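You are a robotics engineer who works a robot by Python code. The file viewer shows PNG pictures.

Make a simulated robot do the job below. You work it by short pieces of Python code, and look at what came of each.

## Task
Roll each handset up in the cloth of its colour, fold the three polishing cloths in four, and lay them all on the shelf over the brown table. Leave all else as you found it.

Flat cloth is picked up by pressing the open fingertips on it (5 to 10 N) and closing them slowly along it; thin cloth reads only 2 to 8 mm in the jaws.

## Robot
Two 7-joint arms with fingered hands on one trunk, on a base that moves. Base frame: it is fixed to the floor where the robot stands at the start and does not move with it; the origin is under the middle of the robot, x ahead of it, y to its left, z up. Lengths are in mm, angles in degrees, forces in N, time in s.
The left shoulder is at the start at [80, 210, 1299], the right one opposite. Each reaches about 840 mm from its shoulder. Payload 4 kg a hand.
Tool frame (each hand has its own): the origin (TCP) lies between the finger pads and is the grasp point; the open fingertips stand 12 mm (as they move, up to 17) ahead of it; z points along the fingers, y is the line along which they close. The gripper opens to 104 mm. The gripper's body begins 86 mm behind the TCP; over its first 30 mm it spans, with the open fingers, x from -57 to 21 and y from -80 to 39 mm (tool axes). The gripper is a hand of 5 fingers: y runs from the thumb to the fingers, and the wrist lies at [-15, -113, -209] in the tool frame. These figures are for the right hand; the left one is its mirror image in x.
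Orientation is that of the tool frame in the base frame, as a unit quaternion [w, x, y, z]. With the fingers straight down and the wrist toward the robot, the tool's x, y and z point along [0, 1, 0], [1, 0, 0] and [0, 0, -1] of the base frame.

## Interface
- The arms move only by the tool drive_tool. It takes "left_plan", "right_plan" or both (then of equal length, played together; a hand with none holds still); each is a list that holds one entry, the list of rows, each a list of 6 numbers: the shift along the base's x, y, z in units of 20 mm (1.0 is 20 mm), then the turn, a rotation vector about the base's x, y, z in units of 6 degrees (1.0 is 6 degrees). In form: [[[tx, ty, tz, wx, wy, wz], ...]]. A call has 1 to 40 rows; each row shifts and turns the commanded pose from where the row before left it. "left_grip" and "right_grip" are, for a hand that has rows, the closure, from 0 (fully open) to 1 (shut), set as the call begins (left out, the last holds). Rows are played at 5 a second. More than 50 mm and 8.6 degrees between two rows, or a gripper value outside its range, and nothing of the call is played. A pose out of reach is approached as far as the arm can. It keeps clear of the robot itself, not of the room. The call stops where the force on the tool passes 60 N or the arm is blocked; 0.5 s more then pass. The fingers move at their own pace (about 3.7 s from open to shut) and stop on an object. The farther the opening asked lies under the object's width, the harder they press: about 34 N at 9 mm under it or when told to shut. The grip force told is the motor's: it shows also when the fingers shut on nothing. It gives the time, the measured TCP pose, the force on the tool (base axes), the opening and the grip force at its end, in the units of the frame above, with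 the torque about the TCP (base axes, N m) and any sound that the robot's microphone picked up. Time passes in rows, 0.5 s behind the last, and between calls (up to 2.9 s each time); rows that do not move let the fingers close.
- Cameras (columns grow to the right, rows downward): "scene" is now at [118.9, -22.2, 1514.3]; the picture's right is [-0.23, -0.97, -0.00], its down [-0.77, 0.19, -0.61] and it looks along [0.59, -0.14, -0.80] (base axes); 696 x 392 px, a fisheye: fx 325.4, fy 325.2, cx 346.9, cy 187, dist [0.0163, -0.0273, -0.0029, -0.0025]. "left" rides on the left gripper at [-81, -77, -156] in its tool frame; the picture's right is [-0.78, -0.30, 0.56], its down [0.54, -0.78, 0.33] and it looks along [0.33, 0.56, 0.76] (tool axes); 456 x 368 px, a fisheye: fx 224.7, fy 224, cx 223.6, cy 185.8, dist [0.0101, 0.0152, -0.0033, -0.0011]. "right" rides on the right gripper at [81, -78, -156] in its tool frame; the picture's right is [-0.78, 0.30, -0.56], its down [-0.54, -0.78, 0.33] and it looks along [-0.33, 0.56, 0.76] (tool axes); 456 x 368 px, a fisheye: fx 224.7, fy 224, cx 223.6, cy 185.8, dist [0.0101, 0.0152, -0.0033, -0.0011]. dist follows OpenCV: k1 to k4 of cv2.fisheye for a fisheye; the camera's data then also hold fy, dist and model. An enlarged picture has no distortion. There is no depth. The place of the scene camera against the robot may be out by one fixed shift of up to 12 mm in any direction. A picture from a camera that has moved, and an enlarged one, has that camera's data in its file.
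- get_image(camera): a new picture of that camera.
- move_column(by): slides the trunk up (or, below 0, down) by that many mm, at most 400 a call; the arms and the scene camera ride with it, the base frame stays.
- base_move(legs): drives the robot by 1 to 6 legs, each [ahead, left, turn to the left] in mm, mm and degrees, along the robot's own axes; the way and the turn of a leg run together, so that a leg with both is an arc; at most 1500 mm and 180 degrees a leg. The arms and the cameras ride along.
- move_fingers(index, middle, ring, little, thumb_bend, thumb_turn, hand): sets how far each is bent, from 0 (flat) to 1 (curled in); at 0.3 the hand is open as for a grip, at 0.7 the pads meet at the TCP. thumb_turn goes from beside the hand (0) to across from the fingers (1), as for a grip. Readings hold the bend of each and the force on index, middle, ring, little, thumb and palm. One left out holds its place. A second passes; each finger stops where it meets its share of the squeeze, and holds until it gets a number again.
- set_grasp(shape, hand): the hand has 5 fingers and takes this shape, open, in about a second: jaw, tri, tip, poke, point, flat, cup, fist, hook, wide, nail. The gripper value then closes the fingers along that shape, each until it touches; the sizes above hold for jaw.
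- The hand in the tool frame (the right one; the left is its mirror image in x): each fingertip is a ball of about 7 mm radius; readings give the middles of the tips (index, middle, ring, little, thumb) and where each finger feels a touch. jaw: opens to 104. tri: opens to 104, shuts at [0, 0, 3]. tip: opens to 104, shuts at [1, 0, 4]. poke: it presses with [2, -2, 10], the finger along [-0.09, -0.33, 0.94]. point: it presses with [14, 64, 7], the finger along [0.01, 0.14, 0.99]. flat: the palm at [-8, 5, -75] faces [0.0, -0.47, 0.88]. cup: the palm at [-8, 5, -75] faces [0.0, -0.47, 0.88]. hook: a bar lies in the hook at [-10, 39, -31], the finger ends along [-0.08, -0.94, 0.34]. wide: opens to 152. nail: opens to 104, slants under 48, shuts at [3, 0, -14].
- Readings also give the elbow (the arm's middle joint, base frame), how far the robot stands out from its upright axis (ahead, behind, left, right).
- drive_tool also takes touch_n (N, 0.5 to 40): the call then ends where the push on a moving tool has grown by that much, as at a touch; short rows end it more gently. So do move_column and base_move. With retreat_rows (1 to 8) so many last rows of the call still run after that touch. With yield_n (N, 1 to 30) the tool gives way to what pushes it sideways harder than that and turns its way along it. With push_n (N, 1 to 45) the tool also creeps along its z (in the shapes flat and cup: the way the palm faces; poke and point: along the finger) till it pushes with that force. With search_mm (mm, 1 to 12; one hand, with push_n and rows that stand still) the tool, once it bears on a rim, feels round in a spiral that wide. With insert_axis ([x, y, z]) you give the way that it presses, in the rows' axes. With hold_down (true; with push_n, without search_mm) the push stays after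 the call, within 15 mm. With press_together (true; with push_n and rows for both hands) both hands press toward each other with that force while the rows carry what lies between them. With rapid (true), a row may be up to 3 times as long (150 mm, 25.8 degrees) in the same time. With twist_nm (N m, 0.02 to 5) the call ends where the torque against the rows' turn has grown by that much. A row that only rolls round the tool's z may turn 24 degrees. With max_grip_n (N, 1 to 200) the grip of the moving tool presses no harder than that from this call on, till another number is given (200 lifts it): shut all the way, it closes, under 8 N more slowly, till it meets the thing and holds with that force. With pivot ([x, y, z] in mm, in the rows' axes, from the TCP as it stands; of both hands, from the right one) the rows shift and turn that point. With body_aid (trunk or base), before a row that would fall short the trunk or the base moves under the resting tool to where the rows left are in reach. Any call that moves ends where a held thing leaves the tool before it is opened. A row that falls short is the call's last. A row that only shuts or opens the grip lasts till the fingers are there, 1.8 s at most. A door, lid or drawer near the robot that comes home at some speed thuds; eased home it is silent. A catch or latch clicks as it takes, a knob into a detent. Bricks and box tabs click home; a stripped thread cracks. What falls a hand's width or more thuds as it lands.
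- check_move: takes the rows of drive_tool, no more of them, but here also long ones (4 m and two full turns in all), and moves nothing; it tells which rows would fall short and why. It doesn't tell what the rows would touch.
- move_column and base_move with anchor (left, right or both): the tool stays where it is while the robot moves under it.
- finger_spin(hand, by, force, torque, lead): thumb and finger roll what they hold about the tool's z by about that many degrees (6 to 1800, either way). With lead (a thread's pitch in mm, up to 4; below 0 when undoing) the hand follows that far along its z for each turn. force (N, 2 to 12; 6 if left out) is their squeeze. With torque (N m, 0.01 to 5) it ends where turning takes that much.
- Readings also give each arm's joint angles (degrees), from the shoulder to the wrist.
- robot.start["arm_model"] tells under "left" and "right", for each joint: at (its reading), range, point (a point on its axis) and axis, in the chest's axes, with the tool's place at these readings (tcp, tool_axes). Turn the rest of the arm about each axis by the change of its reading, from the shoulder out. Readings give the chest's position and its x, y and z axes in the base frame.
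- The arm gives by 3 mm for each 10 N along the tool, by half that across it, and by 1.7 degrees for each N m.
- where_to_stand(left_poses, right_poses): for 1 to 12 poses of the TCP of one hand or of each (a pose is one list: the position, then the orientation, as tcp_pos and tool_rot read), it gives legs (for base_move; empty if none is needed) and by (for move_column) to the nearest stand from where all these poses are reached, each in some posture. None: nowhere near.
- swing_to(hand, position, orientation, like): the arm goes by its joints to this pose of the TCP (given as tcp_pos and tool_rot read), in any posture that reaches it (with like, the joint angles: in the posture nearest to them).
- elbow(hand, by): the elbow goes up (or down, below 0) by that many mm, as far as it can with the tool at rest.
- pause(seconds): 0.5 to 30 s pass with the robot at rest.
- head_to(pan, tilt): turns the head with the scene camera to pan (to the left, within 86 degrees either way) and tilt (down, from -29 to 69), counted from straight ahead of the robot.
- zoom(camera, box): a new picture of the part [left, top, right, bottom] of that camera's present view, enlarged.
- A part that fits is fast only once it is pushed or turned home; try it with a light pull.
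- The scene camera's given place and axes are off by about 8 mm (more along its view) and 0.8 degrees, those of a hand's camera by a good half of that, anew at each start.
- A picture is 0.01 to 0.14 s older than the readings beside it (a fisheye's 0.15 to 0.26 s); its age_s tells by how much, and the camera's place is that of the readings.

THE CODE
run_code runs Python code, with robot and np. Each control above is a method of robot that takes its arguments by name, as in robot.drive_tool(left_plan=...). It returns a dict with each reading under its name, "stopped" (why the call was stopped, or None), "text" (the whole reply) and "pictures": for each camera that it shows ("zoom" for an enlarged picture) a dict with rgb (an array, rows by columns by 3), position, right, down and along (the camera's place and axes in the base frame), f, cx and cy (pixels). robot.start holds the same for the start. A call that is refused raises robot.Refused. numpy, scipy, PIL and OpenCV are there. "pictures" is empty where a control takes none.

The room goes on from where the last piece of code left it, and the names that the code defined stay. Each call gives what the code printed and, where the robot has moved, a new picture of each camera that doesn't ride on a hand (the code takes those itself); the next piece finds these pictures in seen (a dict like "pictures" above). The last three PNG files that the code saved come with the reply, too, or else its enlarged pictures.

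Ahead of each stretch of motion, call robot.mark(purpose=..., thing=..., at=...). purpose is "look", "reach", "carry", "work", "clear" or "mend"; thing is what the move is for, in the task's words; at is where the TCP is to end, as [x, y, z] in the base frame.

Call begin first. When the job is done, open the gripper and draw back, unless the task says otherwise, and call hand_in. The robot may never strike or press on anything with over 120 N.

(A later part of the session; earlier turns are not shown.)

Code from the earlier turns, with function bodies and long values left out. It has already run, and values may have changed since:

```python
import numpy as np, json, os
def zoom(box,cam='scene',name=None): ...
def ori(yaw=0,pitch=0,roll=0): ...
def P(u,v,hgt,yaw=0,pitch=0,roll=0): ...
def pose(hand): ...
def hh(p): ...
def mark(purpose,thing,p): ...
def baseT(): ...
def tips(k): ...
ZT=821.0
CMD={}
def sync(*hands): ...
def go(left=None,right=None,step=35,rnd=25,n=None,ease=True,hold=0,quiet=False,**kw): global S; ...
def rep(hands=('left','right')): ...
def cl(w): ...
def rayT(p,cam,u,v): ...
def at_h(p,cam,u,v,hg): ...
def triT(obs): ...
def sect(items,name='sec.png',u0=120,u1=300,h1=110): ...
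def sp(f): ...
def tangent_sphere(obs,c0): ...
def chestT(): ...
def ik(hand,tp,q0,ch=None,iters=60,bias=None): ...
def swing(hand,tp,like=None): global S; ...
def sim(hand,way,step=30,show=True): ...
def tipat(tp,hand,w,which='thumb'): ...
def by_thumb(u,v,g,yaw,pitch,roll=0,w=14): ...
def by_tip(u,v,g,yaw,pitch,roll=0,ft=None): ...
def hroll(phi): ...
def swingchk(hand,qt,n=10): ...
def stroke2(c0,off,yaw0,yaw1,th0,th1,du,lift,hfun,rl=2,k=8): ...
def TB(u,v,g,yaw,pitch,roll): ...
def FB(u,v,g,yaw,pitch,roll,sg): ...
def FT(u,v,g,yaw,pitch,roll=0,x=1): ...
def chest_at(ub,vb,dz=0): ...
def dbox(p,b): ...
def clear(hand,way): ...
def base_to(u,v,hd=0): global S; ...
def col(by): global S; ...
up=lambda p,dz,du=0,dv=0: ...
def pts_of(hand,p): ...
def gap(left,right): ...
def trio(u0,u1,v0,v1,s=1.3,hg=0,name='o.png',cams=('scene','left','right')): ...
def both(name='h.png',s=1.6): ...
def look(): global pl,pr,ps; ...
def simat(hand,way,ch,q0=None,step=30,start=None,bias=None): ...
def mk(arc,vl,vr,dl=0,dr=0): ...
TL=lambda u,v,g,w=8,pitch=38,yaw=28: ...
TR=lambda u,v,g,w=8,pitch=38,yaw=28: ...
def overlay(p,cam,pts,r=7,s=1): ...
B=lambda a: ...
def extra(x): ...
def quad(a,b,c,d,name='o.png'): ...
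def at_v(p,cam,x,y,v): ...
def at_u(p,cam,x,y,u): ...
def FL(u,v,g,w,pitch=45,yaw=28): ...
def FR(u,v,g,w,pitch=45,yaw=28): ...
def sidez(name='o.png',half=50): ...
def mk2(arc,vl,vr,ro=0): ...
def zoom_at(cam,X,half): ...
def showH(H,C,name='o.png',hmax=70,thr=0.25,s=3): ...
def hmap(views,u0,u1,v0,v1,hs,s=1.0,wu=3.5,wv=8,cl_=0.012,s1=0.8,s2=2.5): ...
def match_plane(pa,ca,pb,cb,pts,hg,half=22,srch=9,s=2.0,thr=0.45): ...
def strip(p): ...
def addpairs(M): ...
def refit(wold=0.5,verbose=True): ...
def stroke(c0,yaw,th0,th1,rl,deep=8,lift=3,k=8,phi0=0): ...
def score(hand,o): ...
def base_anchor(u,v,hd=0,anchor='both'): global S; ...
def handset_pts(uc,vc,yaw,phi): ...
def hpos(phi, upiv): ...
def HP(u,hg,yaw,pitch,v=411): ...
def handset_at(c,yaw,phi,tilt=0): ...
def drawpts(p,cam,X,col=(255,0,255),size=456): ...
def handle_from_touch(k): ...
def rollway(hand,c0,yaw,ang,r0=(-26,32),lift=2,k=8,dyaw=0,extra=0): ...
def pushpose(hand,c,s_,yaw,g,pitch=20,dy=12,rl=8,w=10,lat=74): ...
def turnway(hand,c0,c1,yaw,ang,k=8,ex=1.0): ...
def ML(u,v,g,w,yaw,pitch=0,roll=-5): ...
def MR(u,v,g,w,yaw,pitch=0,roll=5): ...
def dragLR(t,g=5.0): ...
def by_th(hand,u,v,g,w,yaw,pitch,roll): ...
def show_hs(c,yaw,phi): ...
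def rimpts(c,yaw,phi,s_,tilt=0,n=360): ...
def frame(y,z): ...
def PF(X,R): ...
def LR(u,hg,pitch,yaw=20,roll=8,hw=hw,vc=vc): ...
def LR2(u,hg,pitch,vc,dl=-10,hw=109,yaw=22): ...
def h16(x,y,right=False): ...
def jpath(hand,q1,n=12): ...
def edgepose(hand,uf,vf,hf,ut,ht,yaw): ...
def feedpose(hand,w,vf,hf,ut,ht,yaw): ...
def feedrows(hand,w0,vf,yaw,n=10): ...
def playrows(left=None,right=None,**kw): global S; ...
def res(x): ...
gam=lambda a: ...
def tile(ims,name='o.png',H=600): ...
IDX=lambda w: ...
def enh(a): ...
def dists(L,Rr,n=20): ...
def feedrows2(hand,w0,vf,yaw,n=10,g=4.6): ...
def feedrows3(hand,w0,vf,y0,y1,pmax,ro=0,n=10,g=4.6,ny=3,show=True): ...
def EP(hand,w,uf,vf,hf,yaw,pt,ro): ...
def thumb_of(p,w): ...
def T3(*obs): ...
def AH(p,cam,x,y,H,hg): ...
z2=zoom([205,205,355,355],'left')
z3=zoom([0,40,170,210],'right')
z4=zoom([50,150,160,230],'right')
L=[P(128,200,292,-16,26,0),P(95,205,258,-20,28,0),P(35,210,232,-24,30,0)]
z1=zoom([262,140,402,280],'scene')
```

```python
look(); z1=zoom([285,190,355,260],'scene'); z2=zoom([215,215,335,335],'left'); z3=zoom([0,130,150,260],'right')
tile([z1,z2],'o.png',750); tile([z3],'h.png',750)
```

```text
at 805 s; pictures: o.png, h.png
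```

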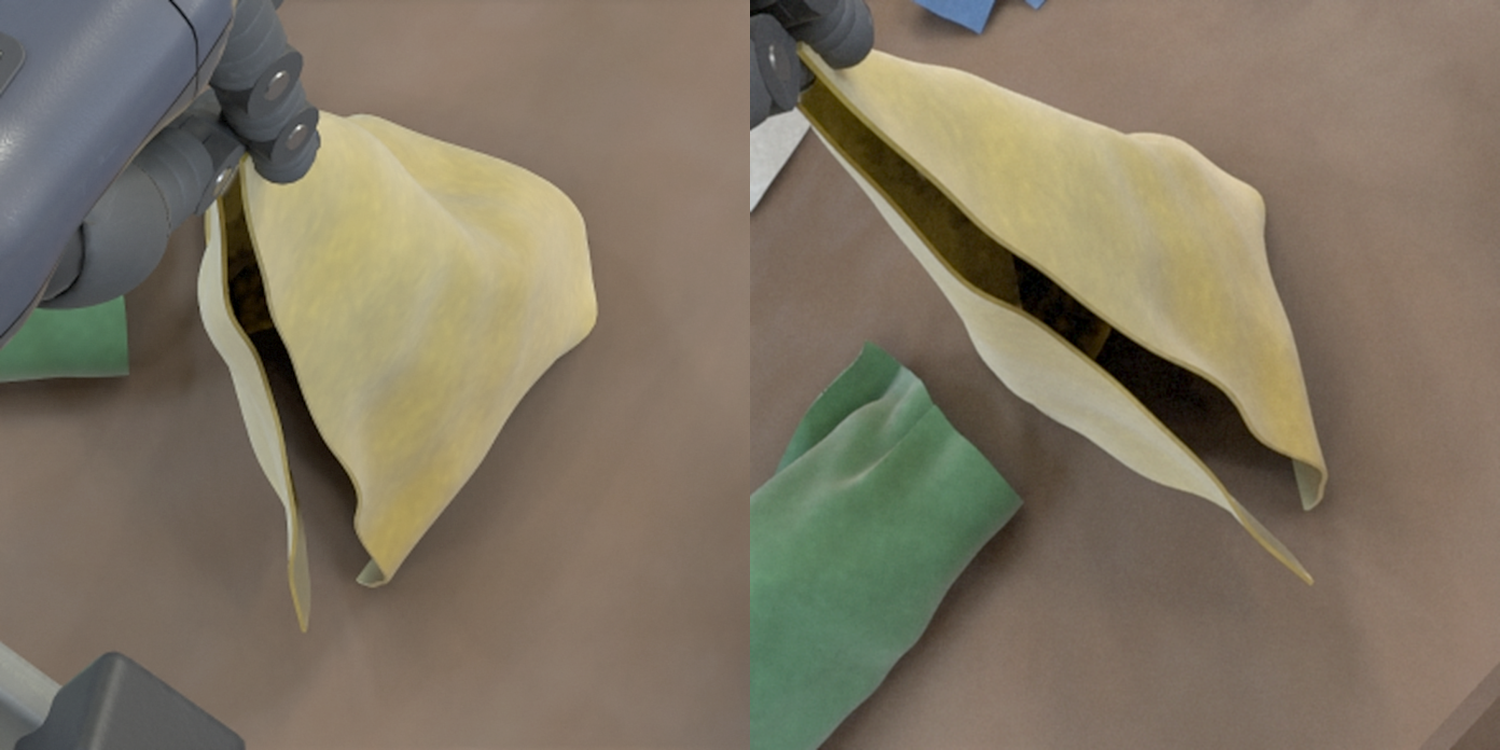

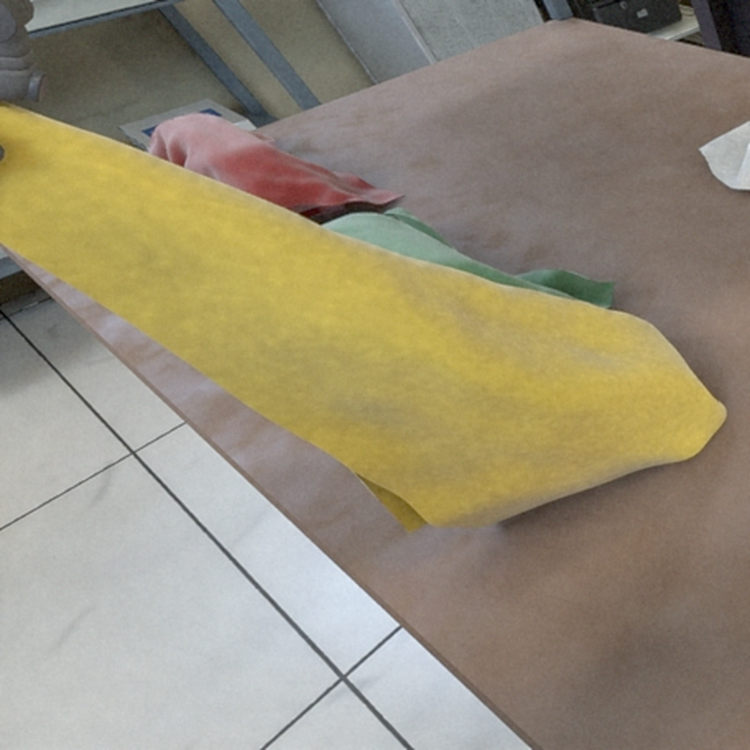

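```python
print('c2',T3((z1,'scene',304,631,750),(z2,'left',562,583,750),(z3,'right',412,532,750)))
print('c3fold',T3((z1,'scene',388,580,750),(z2,'left',575,472,750),(z3,'right',430,523,750)))
print('c3tip',T3((z1,'scene',358,580,750),(z2,'left',555,508,750)))
print('c3 edge',T3((z1,'scene',356,525,750),(z2,'left',508,437,750)),T3((z1,'scene',355,480,750),(z2,'left',480,392,750)))
print('c2 edge',T3((z1,'scene',290,560,750),(z2,'left',490,520,750)))
print('Rlobe',T3((z1,'scene',597,320,750),(z2,'left',512,200,750),(z3,'right',700,455,750)))
print('Rlobe2',T3((z1,'scene',578,205,750),(z2,'left',425,137,750),(z3,'right',726,410,750)))
print('inner',T3((z1,'scene',272,328,750),(z2,'left',360,328,750)))
```

```text
c2 (array([ 27.2, 218.7,  23.4]), array([2.1, 0.9, 1.2]))
c3fold (array([ 34.2, 196.4,  39.9]), array([1.7, 1.4, 0.4]))
c3tip (array([ 54.4, 208.6,  -0.7]), array([1.3, 1.3]))
c3 edge (array([ 44.9, 203.6,  51.1]), array([1.6, 1.6])) (array([ 48.6, 201.6,  67. ]), array([2.9, 2.9]))
c2 edge (array([ 43.1, 222.3,  35.1]), array([1.3, 1.3]))
Rlobe (array([137.5, 144.5,  -2.9]), array([2.1, 1.2, 0.9]))
Rlobe2 (array([168.5, 148.5,  10.6]), array([3.5, 3.3, 5.7]))
inner (array([ 87.8, 220. ,  71.1]), array([9., 9.]))
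at 805 s; pictures: none, as the robot has not moved
```

```python
L=[P(38,165,232,-20,28,0),P(58,120,232,-14,26,0),P(98,88,234,-8,24,0)]
print(score('left',sim('left',L)))
for R_ in [(-30,8,45),(-15,8,50),(-40,15,50),(0,5,55)]:
    g=P(105,85,55,*R_); pre=(g[0]-g[1].apply([0,0,60]),g[1])
    a=L[-1]
    gp=min(np.linalg.norm(x-y)-r1-r2 for x,r1 in pts_of('left',a) for y,r2 in pts_of('right',g))
    gp2=min(np.linalg.norm(x-y)-r1-r2 for x,r1 in pts_of('left',a) for y,r2 in pts_of('right',pre))
    o=sim('right',[pre,g],show=False); print(R_,round(gp),round(gp2),score('right',o),o[-1].round(),hh(g[0]+g[1].apply([-15,-113,-209])).round())
```

```text
end [-61.  23.  25. 101. -34. -64.  23.   0.] min [-61.  -9.  25. 101. -34. -64.  -6.   0.] max [-53.  23.  37. 125.  13. -51.  23.   0.] elbow [-298.4  257.5  208.2]
(22, 12, 0)
(-30, 8, 45) 24 48 (28, 22, 0) [-27.  -3.   7.  86. -22. -23.  78.   0.] [-88.  13. 175.]
(-15, 8, 50) 42 58 (28, 12, 0) [-33.  -1.  27.  81.  51. -25.  -0.   0.] [-64. -46. 161.]
(-40, 15, 50) 52 65 (28, 29, 0) [ 32.  -8. -52.  81. -76. -20. 128.   0.] [-112.   46.  144.]
(0, 5, 55) 62 93 (28, 7, 0) [-26.  10.  37.  70.  63. -53. -24.   0.] [-17. -95. 152.]
at 805 s; pictures: none, as the robot has not moved
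```

```python
L=[P(38,165,232,-20,28,0),P(58,120,232,-14,25,0),P(96,88,234,-8,22,0),P(128,78,236,-2,20,0)]
Rr=[P(135,-45,125,0,6,50)]
gap(L,Rr); print(score('left',sim('left',L)))
mark('work','yellow polishing cloth',L[-1])
go(left=L,right=Rr,step=18)
look(); both(); z1=zoom([300,150,410,260],'scene'); z3=zoom_at('right',[125,100,60],80); tile([z1,z3],'o.png',750)
```

```text
hand gap min 96 at 30 end 96
end [-59.  32.  25.  91. -40. -68.  26.   0.] min [-61.  -9.  25.  91. -40. -68.  -6.   0.] max [-53.  32.  37. 125.  13. -51.  26.   0.] elbow [-271.1  218.4  229.3]
(22, 12, 0)
L [128.7  78.  236.2] ypr [-2.1 20.   0.2] F [-0.6  0.7 -1.3] w 1.5 gf 10.9 ff [0.0, 0.0, 0.0, 0.0, 0.0, 0.0] q [-61, 32, 28, 91, -41, -67, 25]
R [134.5 -44.5 124.7] ypr [ 0.1  5.8 50. ] F [ 0.7 -1.3  0.4] w 35.3 gf 0.1 ff [0.0, 0.0, 0.0, 0.0, 0.0, 0.0] q [-6, 22, 40, 75, 48, -78, -23]
at 809 s; pictures: scene, h.png, o.png
```

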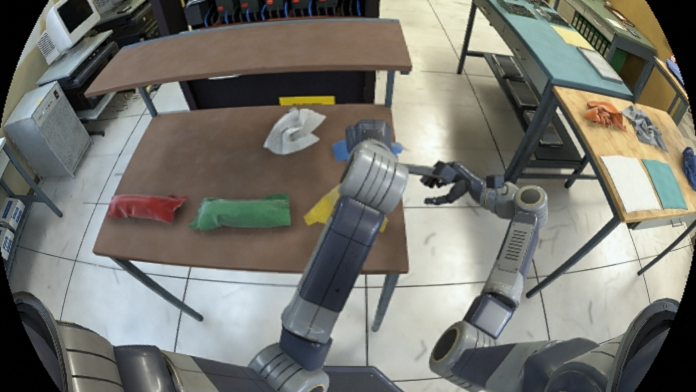

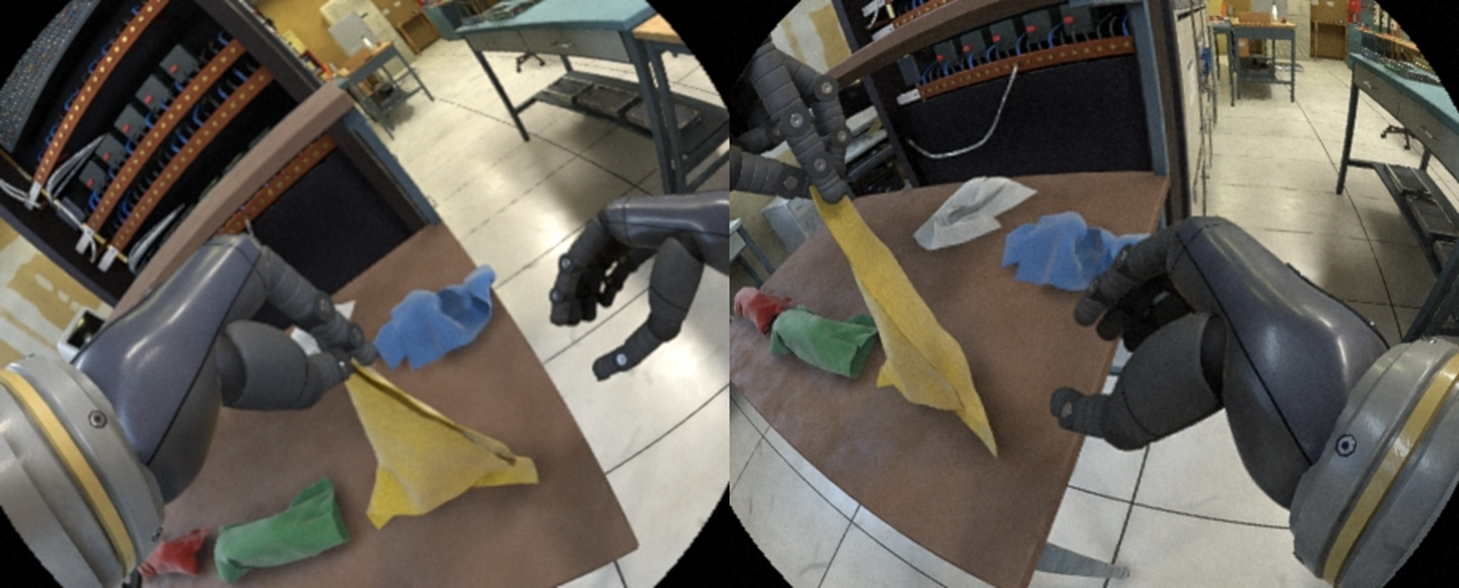

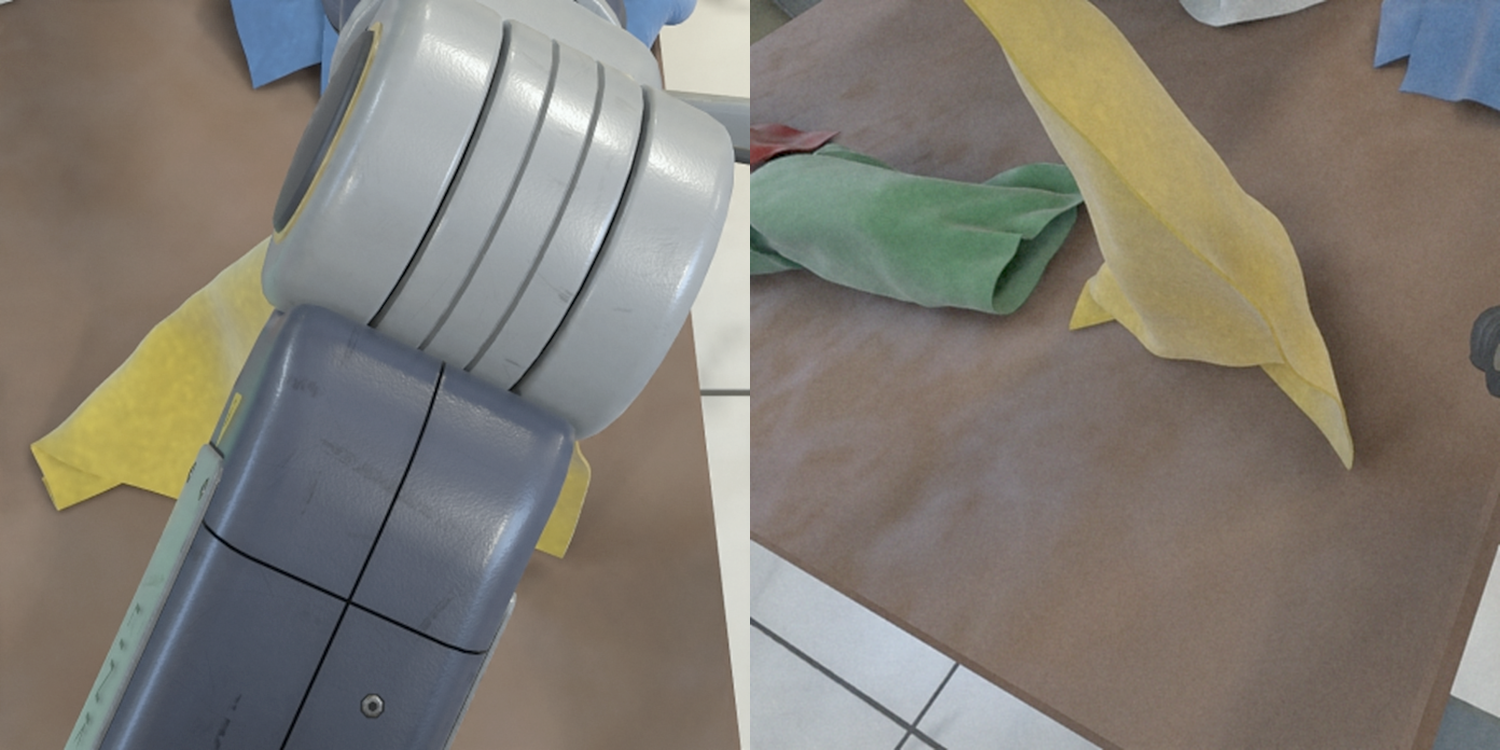

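```python
look(); z2=zoom([270,245,360,335],'left'); z3=zoom([115,215,195,295],'right'); z1=zoom([355,195,400,240],'scene')
tile([z2,z3],'o.png',750); tile([z1],'h.png',500)
```

```text
at 809 s; pictures: o.png, h.png
```

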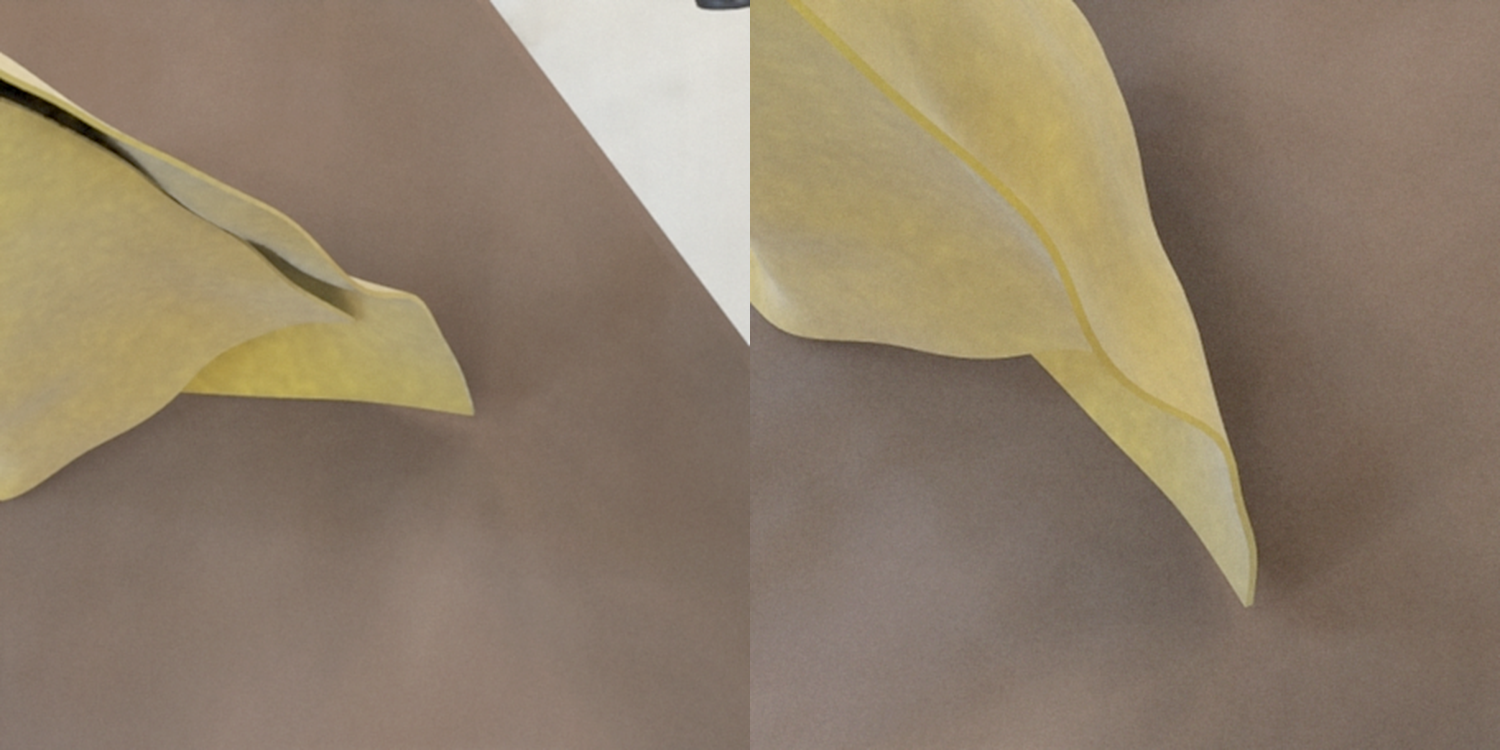

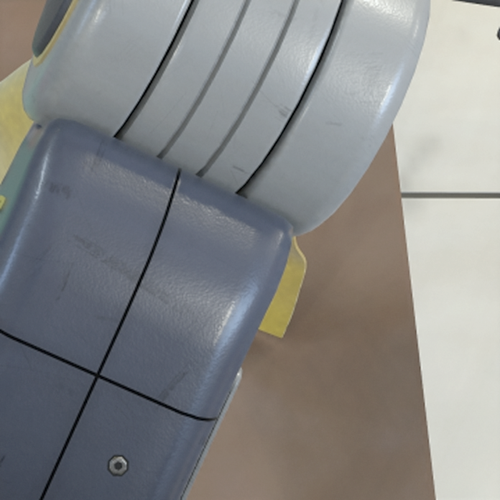

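```python
print('c3',T3((z1,'scene',284,338,500),(z2,'left',474,415,750),(z3,'right',500,605,750)))
print('bend',T3((z1,'scene',305,265,500),(z2,'left',416,296,750),(z3,'right',470,440,750)))
print('bend2',T3((z2,'left',350,282,750),(z3,'right',350,355,750)))
print('c2',T3((z2,'left',356,318,750),(z3,'right',345,352,750)))
print('low edge',[AH(z2,'left',300,398,750,h_).round() for h_ in (3,10)],[AH(z3,'right',340,412,750,h_).round() for h_ in (3,10)])
```

```text
c3 (array([95.3, 49.3,  5.9]), array([2. , 1. , 1.1]))
bend (array([107.6,  42.8,  45.3]), array([2.1, 1.4, 1.4]))
bend2 (array([104.6,  48.1,  73.1]), array([0., 0.]))
c2 (array([103. ,  51.6,  68.6]), array([3.1, 3.1]))
low edge [array([112.,  85.,   3.]), array([109.,  84.,  10.])] [array([117.,  99.,   3.]), array([115.,  93.,  10.])]
at 809 s; pictures: none, as the robot has not moved
```

```python
R=ori(-12,0,35); g=(np.array([106.5,61,ZT+25.])-R.apply([0,0,3]),R); pre=(g[0]-R.apply([0,0,50])+np.array([0,-8,-4.]),R)
gap([CMD['left']],[pre,g]); print(score('right',sim('right',[pre,g])))
mark('reach','yellow polishing cloth',g)
go(right=[pre,g],step=18,rnd=15,right_grip=1-32/104)
look(); z2=zoom_at('left',[105,58,25],40); z3=zoom_at('right',[105,58,25],50); tile([z2,z3],'o.png',700); print(tips('right'))
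```

```text
hand gap min 34 at 27 end 34
end [-32.   5.  30.  81.  23. -42.  14.   0.] min [-32.   5.  30.  74.  23. -78. -24.   0.] max [ -6.  22.  40.  89.  48. -42.  14.   0.] elbow [-332.8  -58.8  191.9]
(37, 11, 0)
R [105.5  59.5  27.2] ypr [-12.1   0.   35. ] F [-0.1  0.6  2. ] w 33.1 gf 0.1 ff [0.1, 0.0, 0.0, 0.0, 0.1, 0.0] q [-31, 5, 28, 82, 23, -42, 15]
[[130.1  60.7  27.6]
 [126.2  47.8  17.3]
 [124.3  32.8  10.3]
 [120.5  12.8  12.4]
 [ 82.7  66.2  24.1]]
at 812 s; pictures: scene, o.png
```

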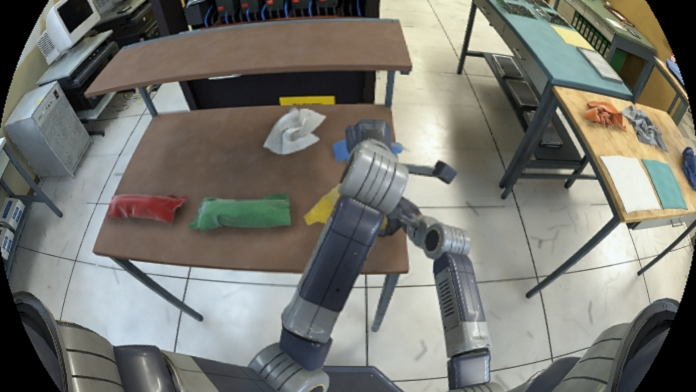

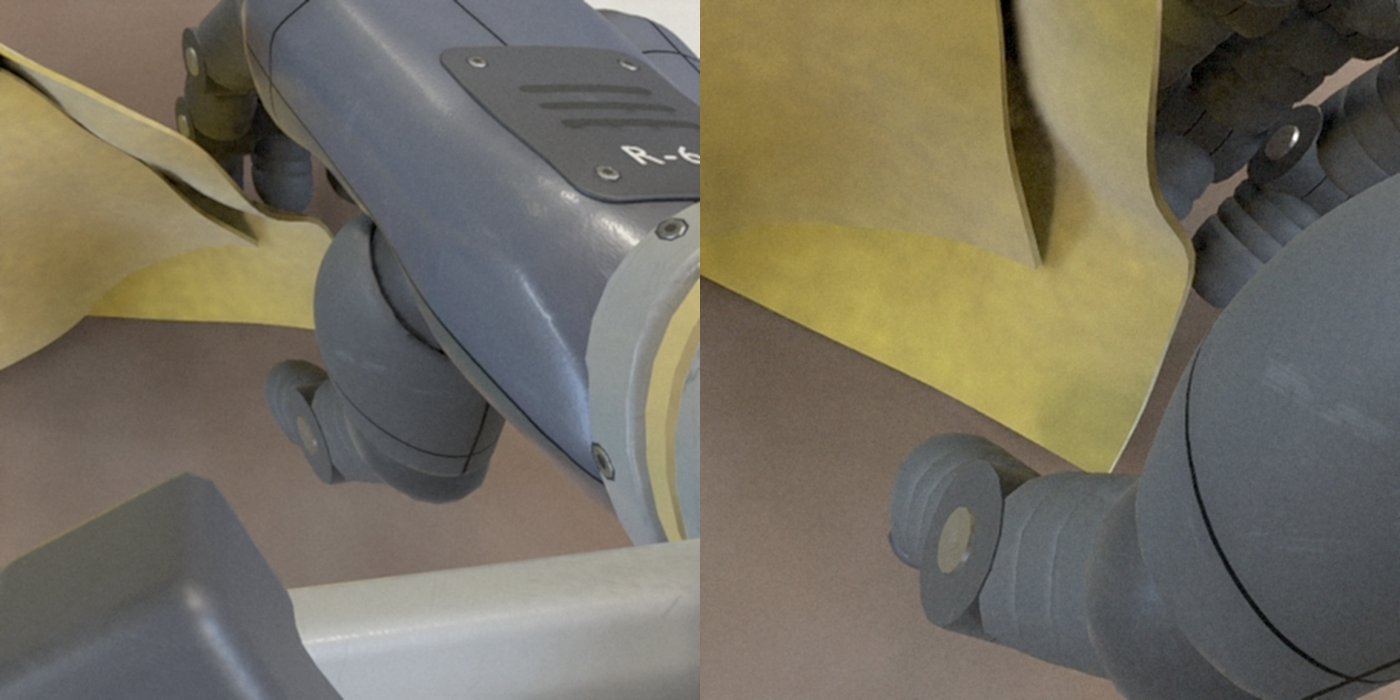

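```python
mark('work','yellow polishing cloth',g)
go(right=[up(g,0.5)],n=1,ease=False,hold=8,right_grip=1,max_grip_n=11)
d0=np.linalg.norm(pose('left')[0]-pose('right')[0]); print(d0)
L=[P(125,150,250,-8,22,-3),P(95,228,262,-14,25,-5)]; Rr=[P(104,30,85,-2,10,25),P(98,15,180,8,20,12),P(95,22,262,14,25,5)]
dists(L,Rr); gap(L,Rr); print(score('left',sim('left',L)),score('right',sim('right',Rr)))
```

```text
R [105.5  59.3  27.4] ypr [-12.1   0.   35. ] F [-0.1  0.7  2.1] w 0.0 gf 10.4 ff [0.0, 0.0, 0.0, 0.0, 0.0, 0.0] q [-31, 5, 28, 82, 23, -42, 15]
210.9301780210694
dist [210, 206, 200, 196, 192, 190, 187, 185, 182, 179, 178, 178, 180, 181, 184, 186, 189, 194, 199, 203, 206]
hand gap min 34 at 0 end 95
end [-44.  15.  39. 118.   7. -69. -12.   0.] min [-61.  15.  28.  91. -41. -69. -12.   0.] max [-44.  33.  39. 118.   7. -66.  25.   0.] elbow [-302.7  295.2  198.2]
end [-28.  12.  27. 119.  13. -70. -12.   0.] min [-30.   4.  27.  81.  13. -70. -12.   0.] max [-28.  12.  29. 119.  23. -42.  14.   0.] elbow [-300.   -43.4  195.4]
(29, 9, 0) (28, 5, 0)
at 815 s; pictures: scene
```

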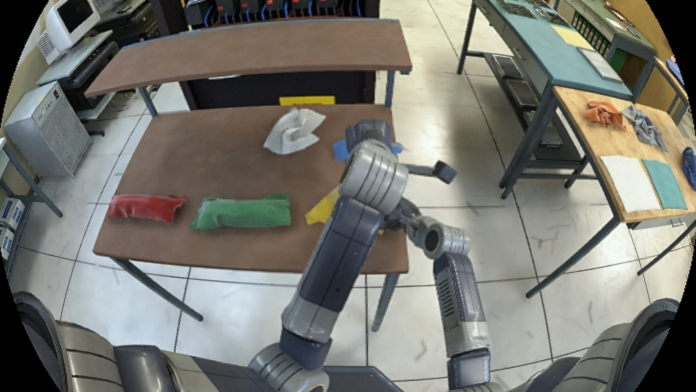

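```python
L=[P(125,145,250,-8,22,-3),P(90,217,265,-14,25,-5)]; Rr=[P(104,25,85,-2,10,25),P(96,5,180,8,20,12),P(90,9,265,14,25,5)]
mark('work','yellow polishing cloth',Rr[-1])
go(left=L,right=Rr,step=26)
look(); both(); z1=zoom([280,130,440,290],'scene'); tile([z1],'o.png',750)
```

```text
L [ 90.3 215.9 266.2] ypr [-14.   25.2  -5.2] F [-0.8 -4.3 -1.6] w 1.1 gf 11.3 ff [0.0, 0.0, 0.0, 0.0, 0.0, 0.0] q [-44, 14, 36, 119, 5, -70, -9]
R [ 89.3  11.1 265.3] ypr [13.9 25.1  4.9] F [ 1.2  4.1 -2.1] w 0.0 gf 11.3 ff [0.0, 0.0, 0.1, 0.0, 0.0, 0.0] q [-28, 12, 30, 121, 14, -72, -14]
at 819 s; pictures: scene, h.png, o.png
```

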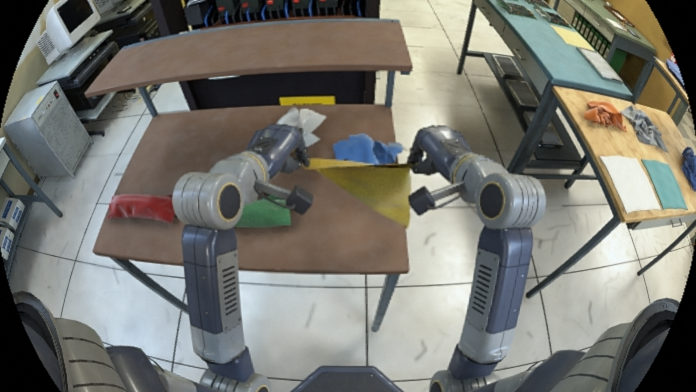

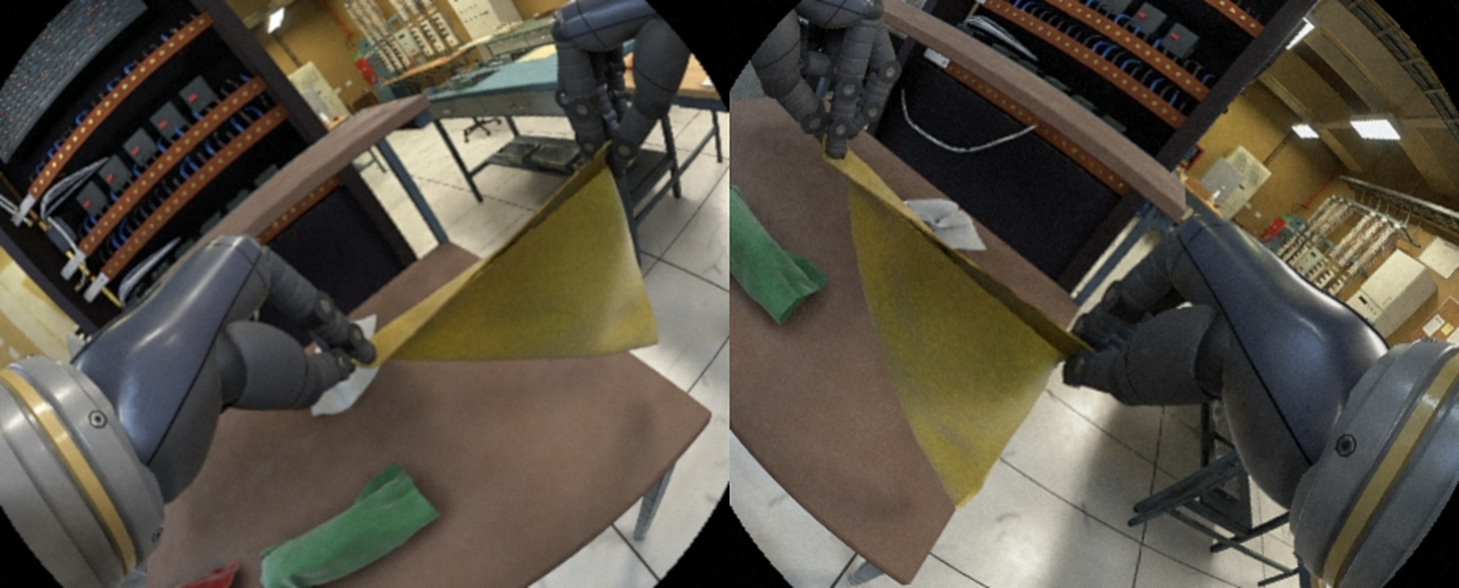

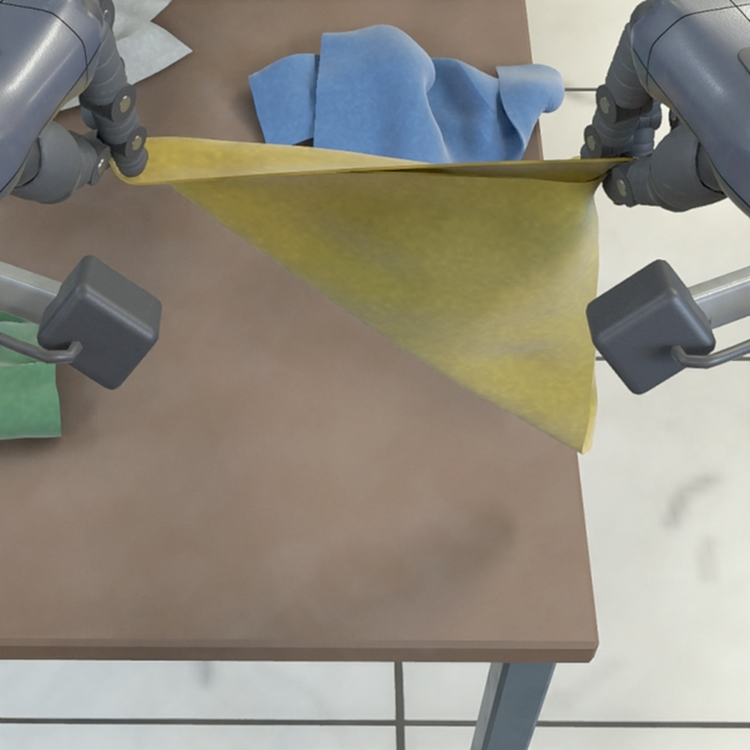

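```python
z2=zoom_at('right',[90,15,262],32); z3=zoom_at('left',[90,15,262],25); z4=zoom_at('left',[90,212,262],32); z5=zoom_at('right',[90,212,262],25)
tile([z2,z3],'o.png',650); tile([z4,z5],'h.png',650)
```

```text
at 819 s; pictures: o.png, h.png
```

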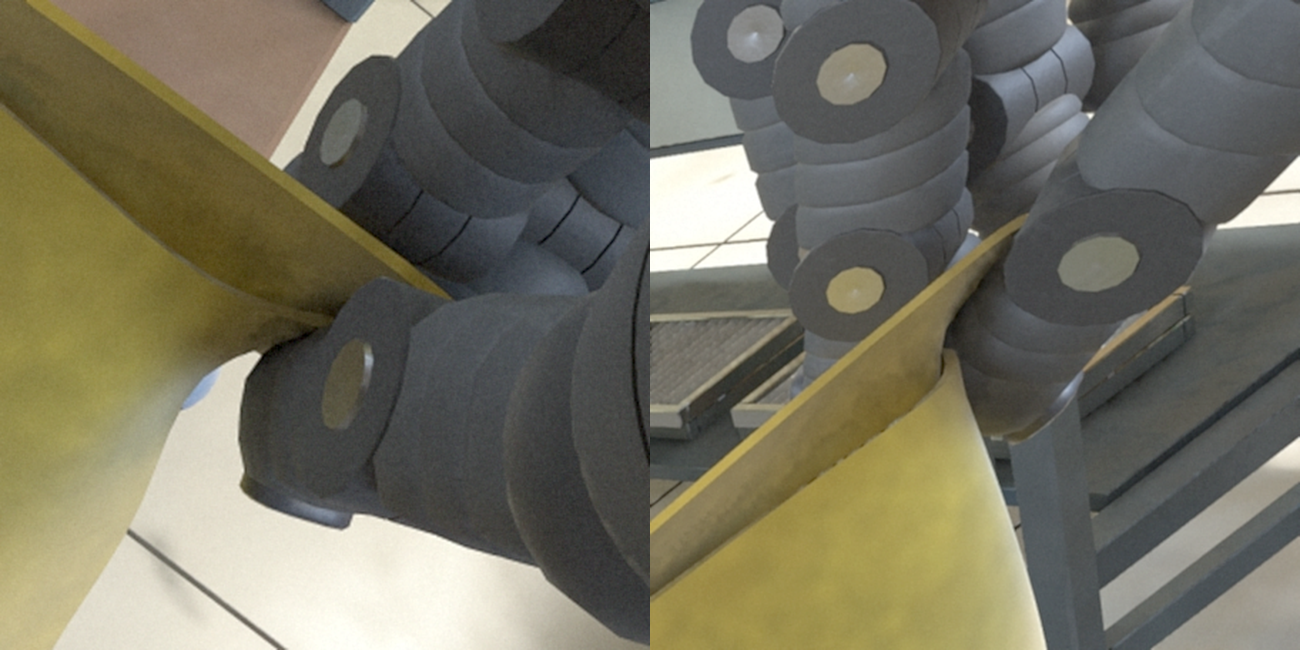

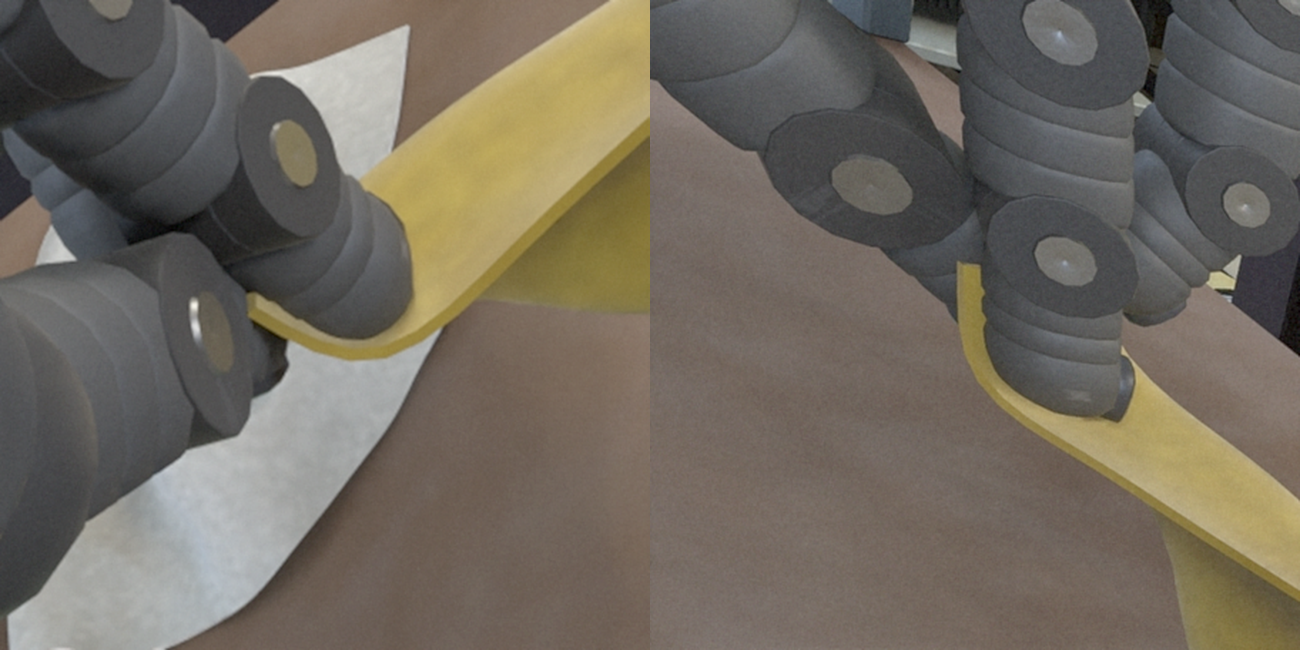

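```python
sync()
mark('mend','yellow polishing cloth',up(CMD['right'],0,dv=-6))
go(right=[up(CMD['right'],0,dv=-5)],n=4,hold=2,max_grip_n=3)
rep(['left'])
look(); z2=zoom_at('right',[90,15,262],32); z3=zoom_at('left',[90,15,262],25); tile([z2,z3],'o.png',650)
```

```text
R [ 89.7   6.5 265.5] ypr [14.3 25.   4.8] F [1.5 2.8 0.6] w 0.0 gf 2.8 ff [0.0, 0.0, 0.1, 0.0, 0.0, 0.1] q [-28, 12, 30, 121, 16, -72, -15]
L [ 90.  216.5 265.8] ypr [-14.   25.2  -5.2] F [-0.6 -4.6 -1.6] w 1.1 gf 10.9 ff [0.0, 0.0, 0.0, 0.0, 0.0, 0.0] q [-44, 14, 36, 119, 5, -69, -9]
at 821 s; pictures: scene, o.png
```

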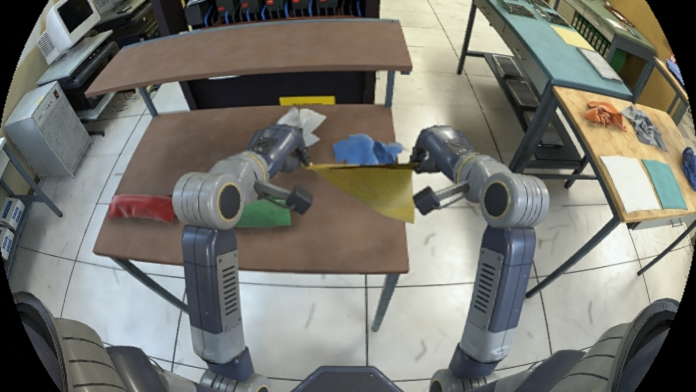

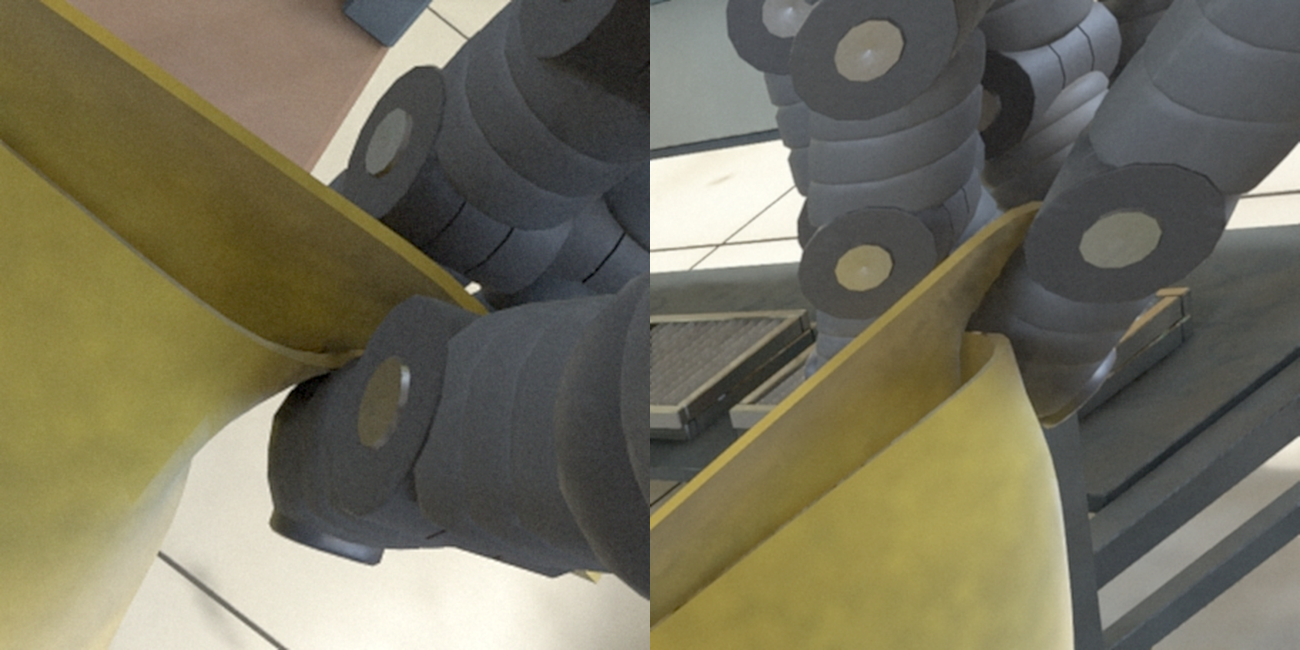

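```python
go(right=[up(CMD['right'],0,dv=-4)],n=3,hold=2,max_grip_n=1.8)
rep(['left'])
look(); z2=zoom_at('right',[90,10,262],32); z3=zoom_at('left',[90,10,262],25); tile([z2,z3],'o.png',650)
```

```text
R [ 89.2   2.7 264.9] ypr [14.1 25.1  5. ] F [ 2.1  2.7 -1.2] w 0.0 gf 2.0 ff [0.0, 0.0, 0.1, 0.0, 0.0, 0.0] q [-27, 12, 30, 121, 16, -72, -16]
L [ 90.  216.1 265.8] ypr [-14.2  25.2  -5.1] F [-0.6 -5.3 -1.6] w 1.1 gf 10.6 ff [0.0, 0.0, 0.0, 0.0, 0.0, 0.0] q [-44, 14, 36, 119, 5, -69, -9]
at 823 s; pictures: scene, o.png
```

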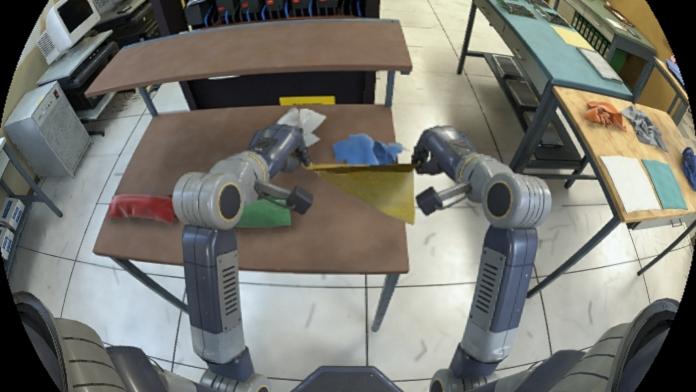

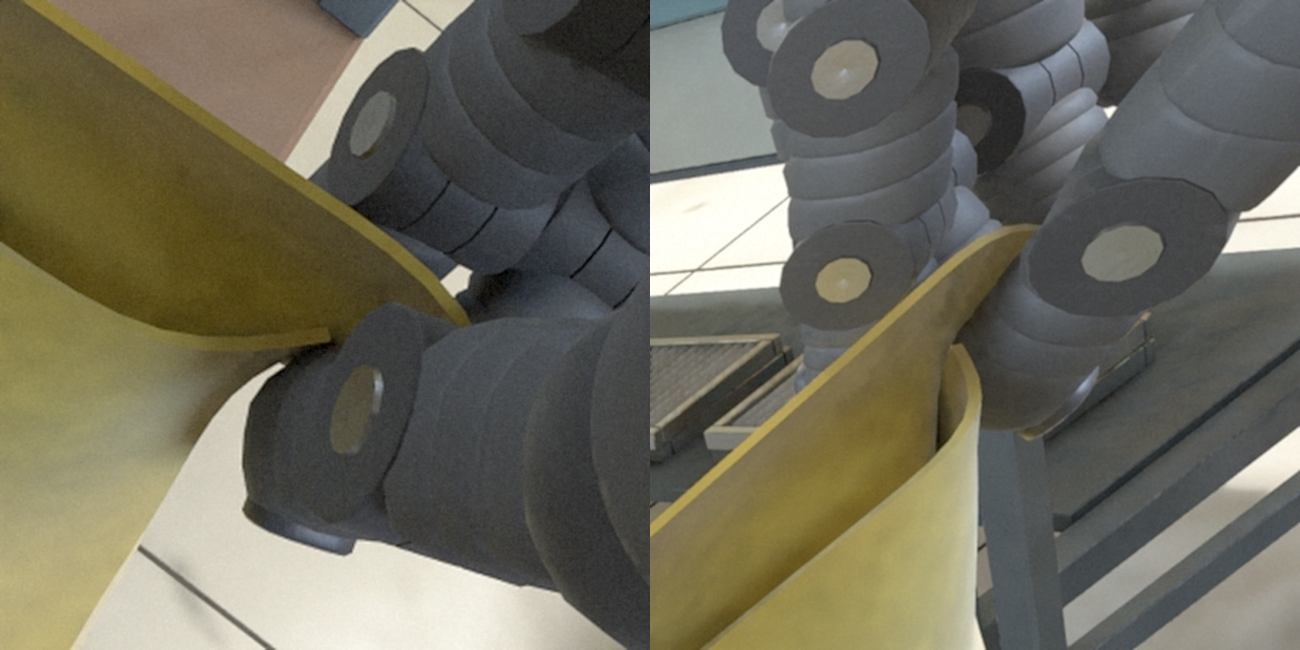

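```python
go(right=[up(CMD['right'],0,dv=-3)],n=2,hold=2)
rep(['left'])
look(); z2=zoom_at('right',[90,8,262],32); z3=zoom_at('left',[90,8,262],25); tile([z2,z3],'o.png',650)
```

```text
R [ 89.7   0.2 265.3] ypr [14.2 25.1  4.9] F [ 0.5  3.4 -1. ] w 0.0 gf 1.7 ff [0.0, 0.1, 0.0, 0.0, 0.0, 0.1] q [-27, 12, 31, 121, 17, -73, -16]
L [ 90.  215.6 265.8] ypr [-14.1  25.2  -5.3] F [-0.6 -6.3 -1.5] w 0.8 gf 11.0 ff [0.0, 0.0, 0.0, 0.0, 0.0, 0.1] q [-44, 14, 36, 119, 5, -69, -9]
at 825 s; pictures: scene, o.png
```

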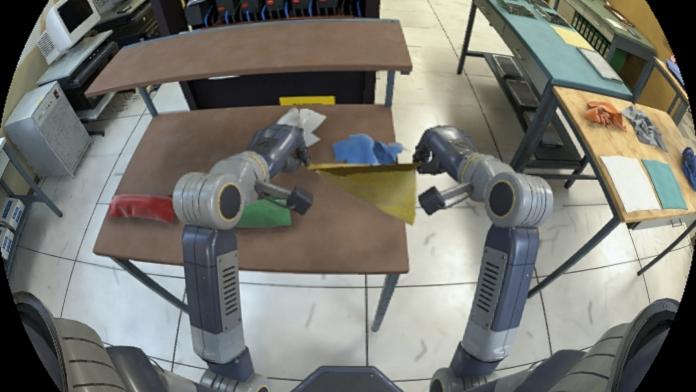

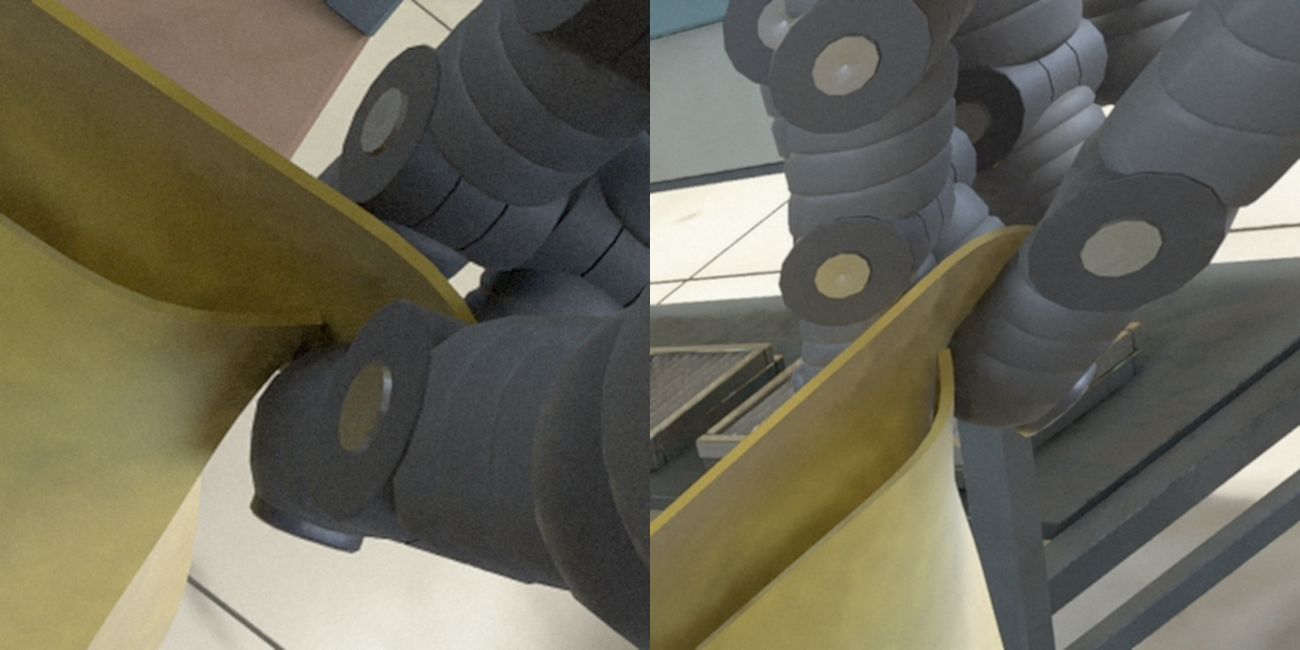

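```python
L=[P(125,228,262,-16,48,-5)]; Rr=[P(125,17,262,16,48,5)]
print(score('left',sim('left',L)),score('right',sim('right',Rr))); gap(L,Rr)
go(left=L,right=Rr,n=4,ease=False,hold=3)
look(); both(); z2=zoom_at('right',[125,22,258],40); z3=zoom_at('left',[125,22,258],30); tile([z2,z3],'o.png',650)
```

```text
end [-44.  -0.  38. 111.  31. -29. -25.   0.] min [-44.  -0.  36. 111.   5. -69. -25.   0.] max [-44.  14.  38. 119.  31. -29.  -9.   0.] elbow [-359.5  350.1  192.4]
end [-29.  -1.  30. 111.  42. -33. -35.   0.] min [-29.  -1.  30. 111.  17. -73. -35.   0.] max [-26.  12.  31. 120.  42. -33. -16.   0.] elbow [-361.   -74.2  192.9]
(28, 9, 0) (27, 9, 0)
hand gap min 106 at 0 end 129
L [124.7 229.6 261.4] ypr [-15.6  47.9  -5.1] F [-0.5 -2.7 -2.5] w 1.1 gf 10.9 ff [0.1, 0.1, 0.0, 0.0, 0.1, 0.0] q [-43, -1, 37, 111, 30, -29, -24]
R [124.9  17.  262.1] ypr [16.5 47.9  4.9] F [-1.8  1.2 -0.6] w 0.0 gf 1.7 ff [0.1, 0.0, 0.0, 0.1, 0.0, 0.0] q [-28, -1, 29, 112, 42, -33, -35]
at 826 s; pictures: scene, h.png, o.png
```

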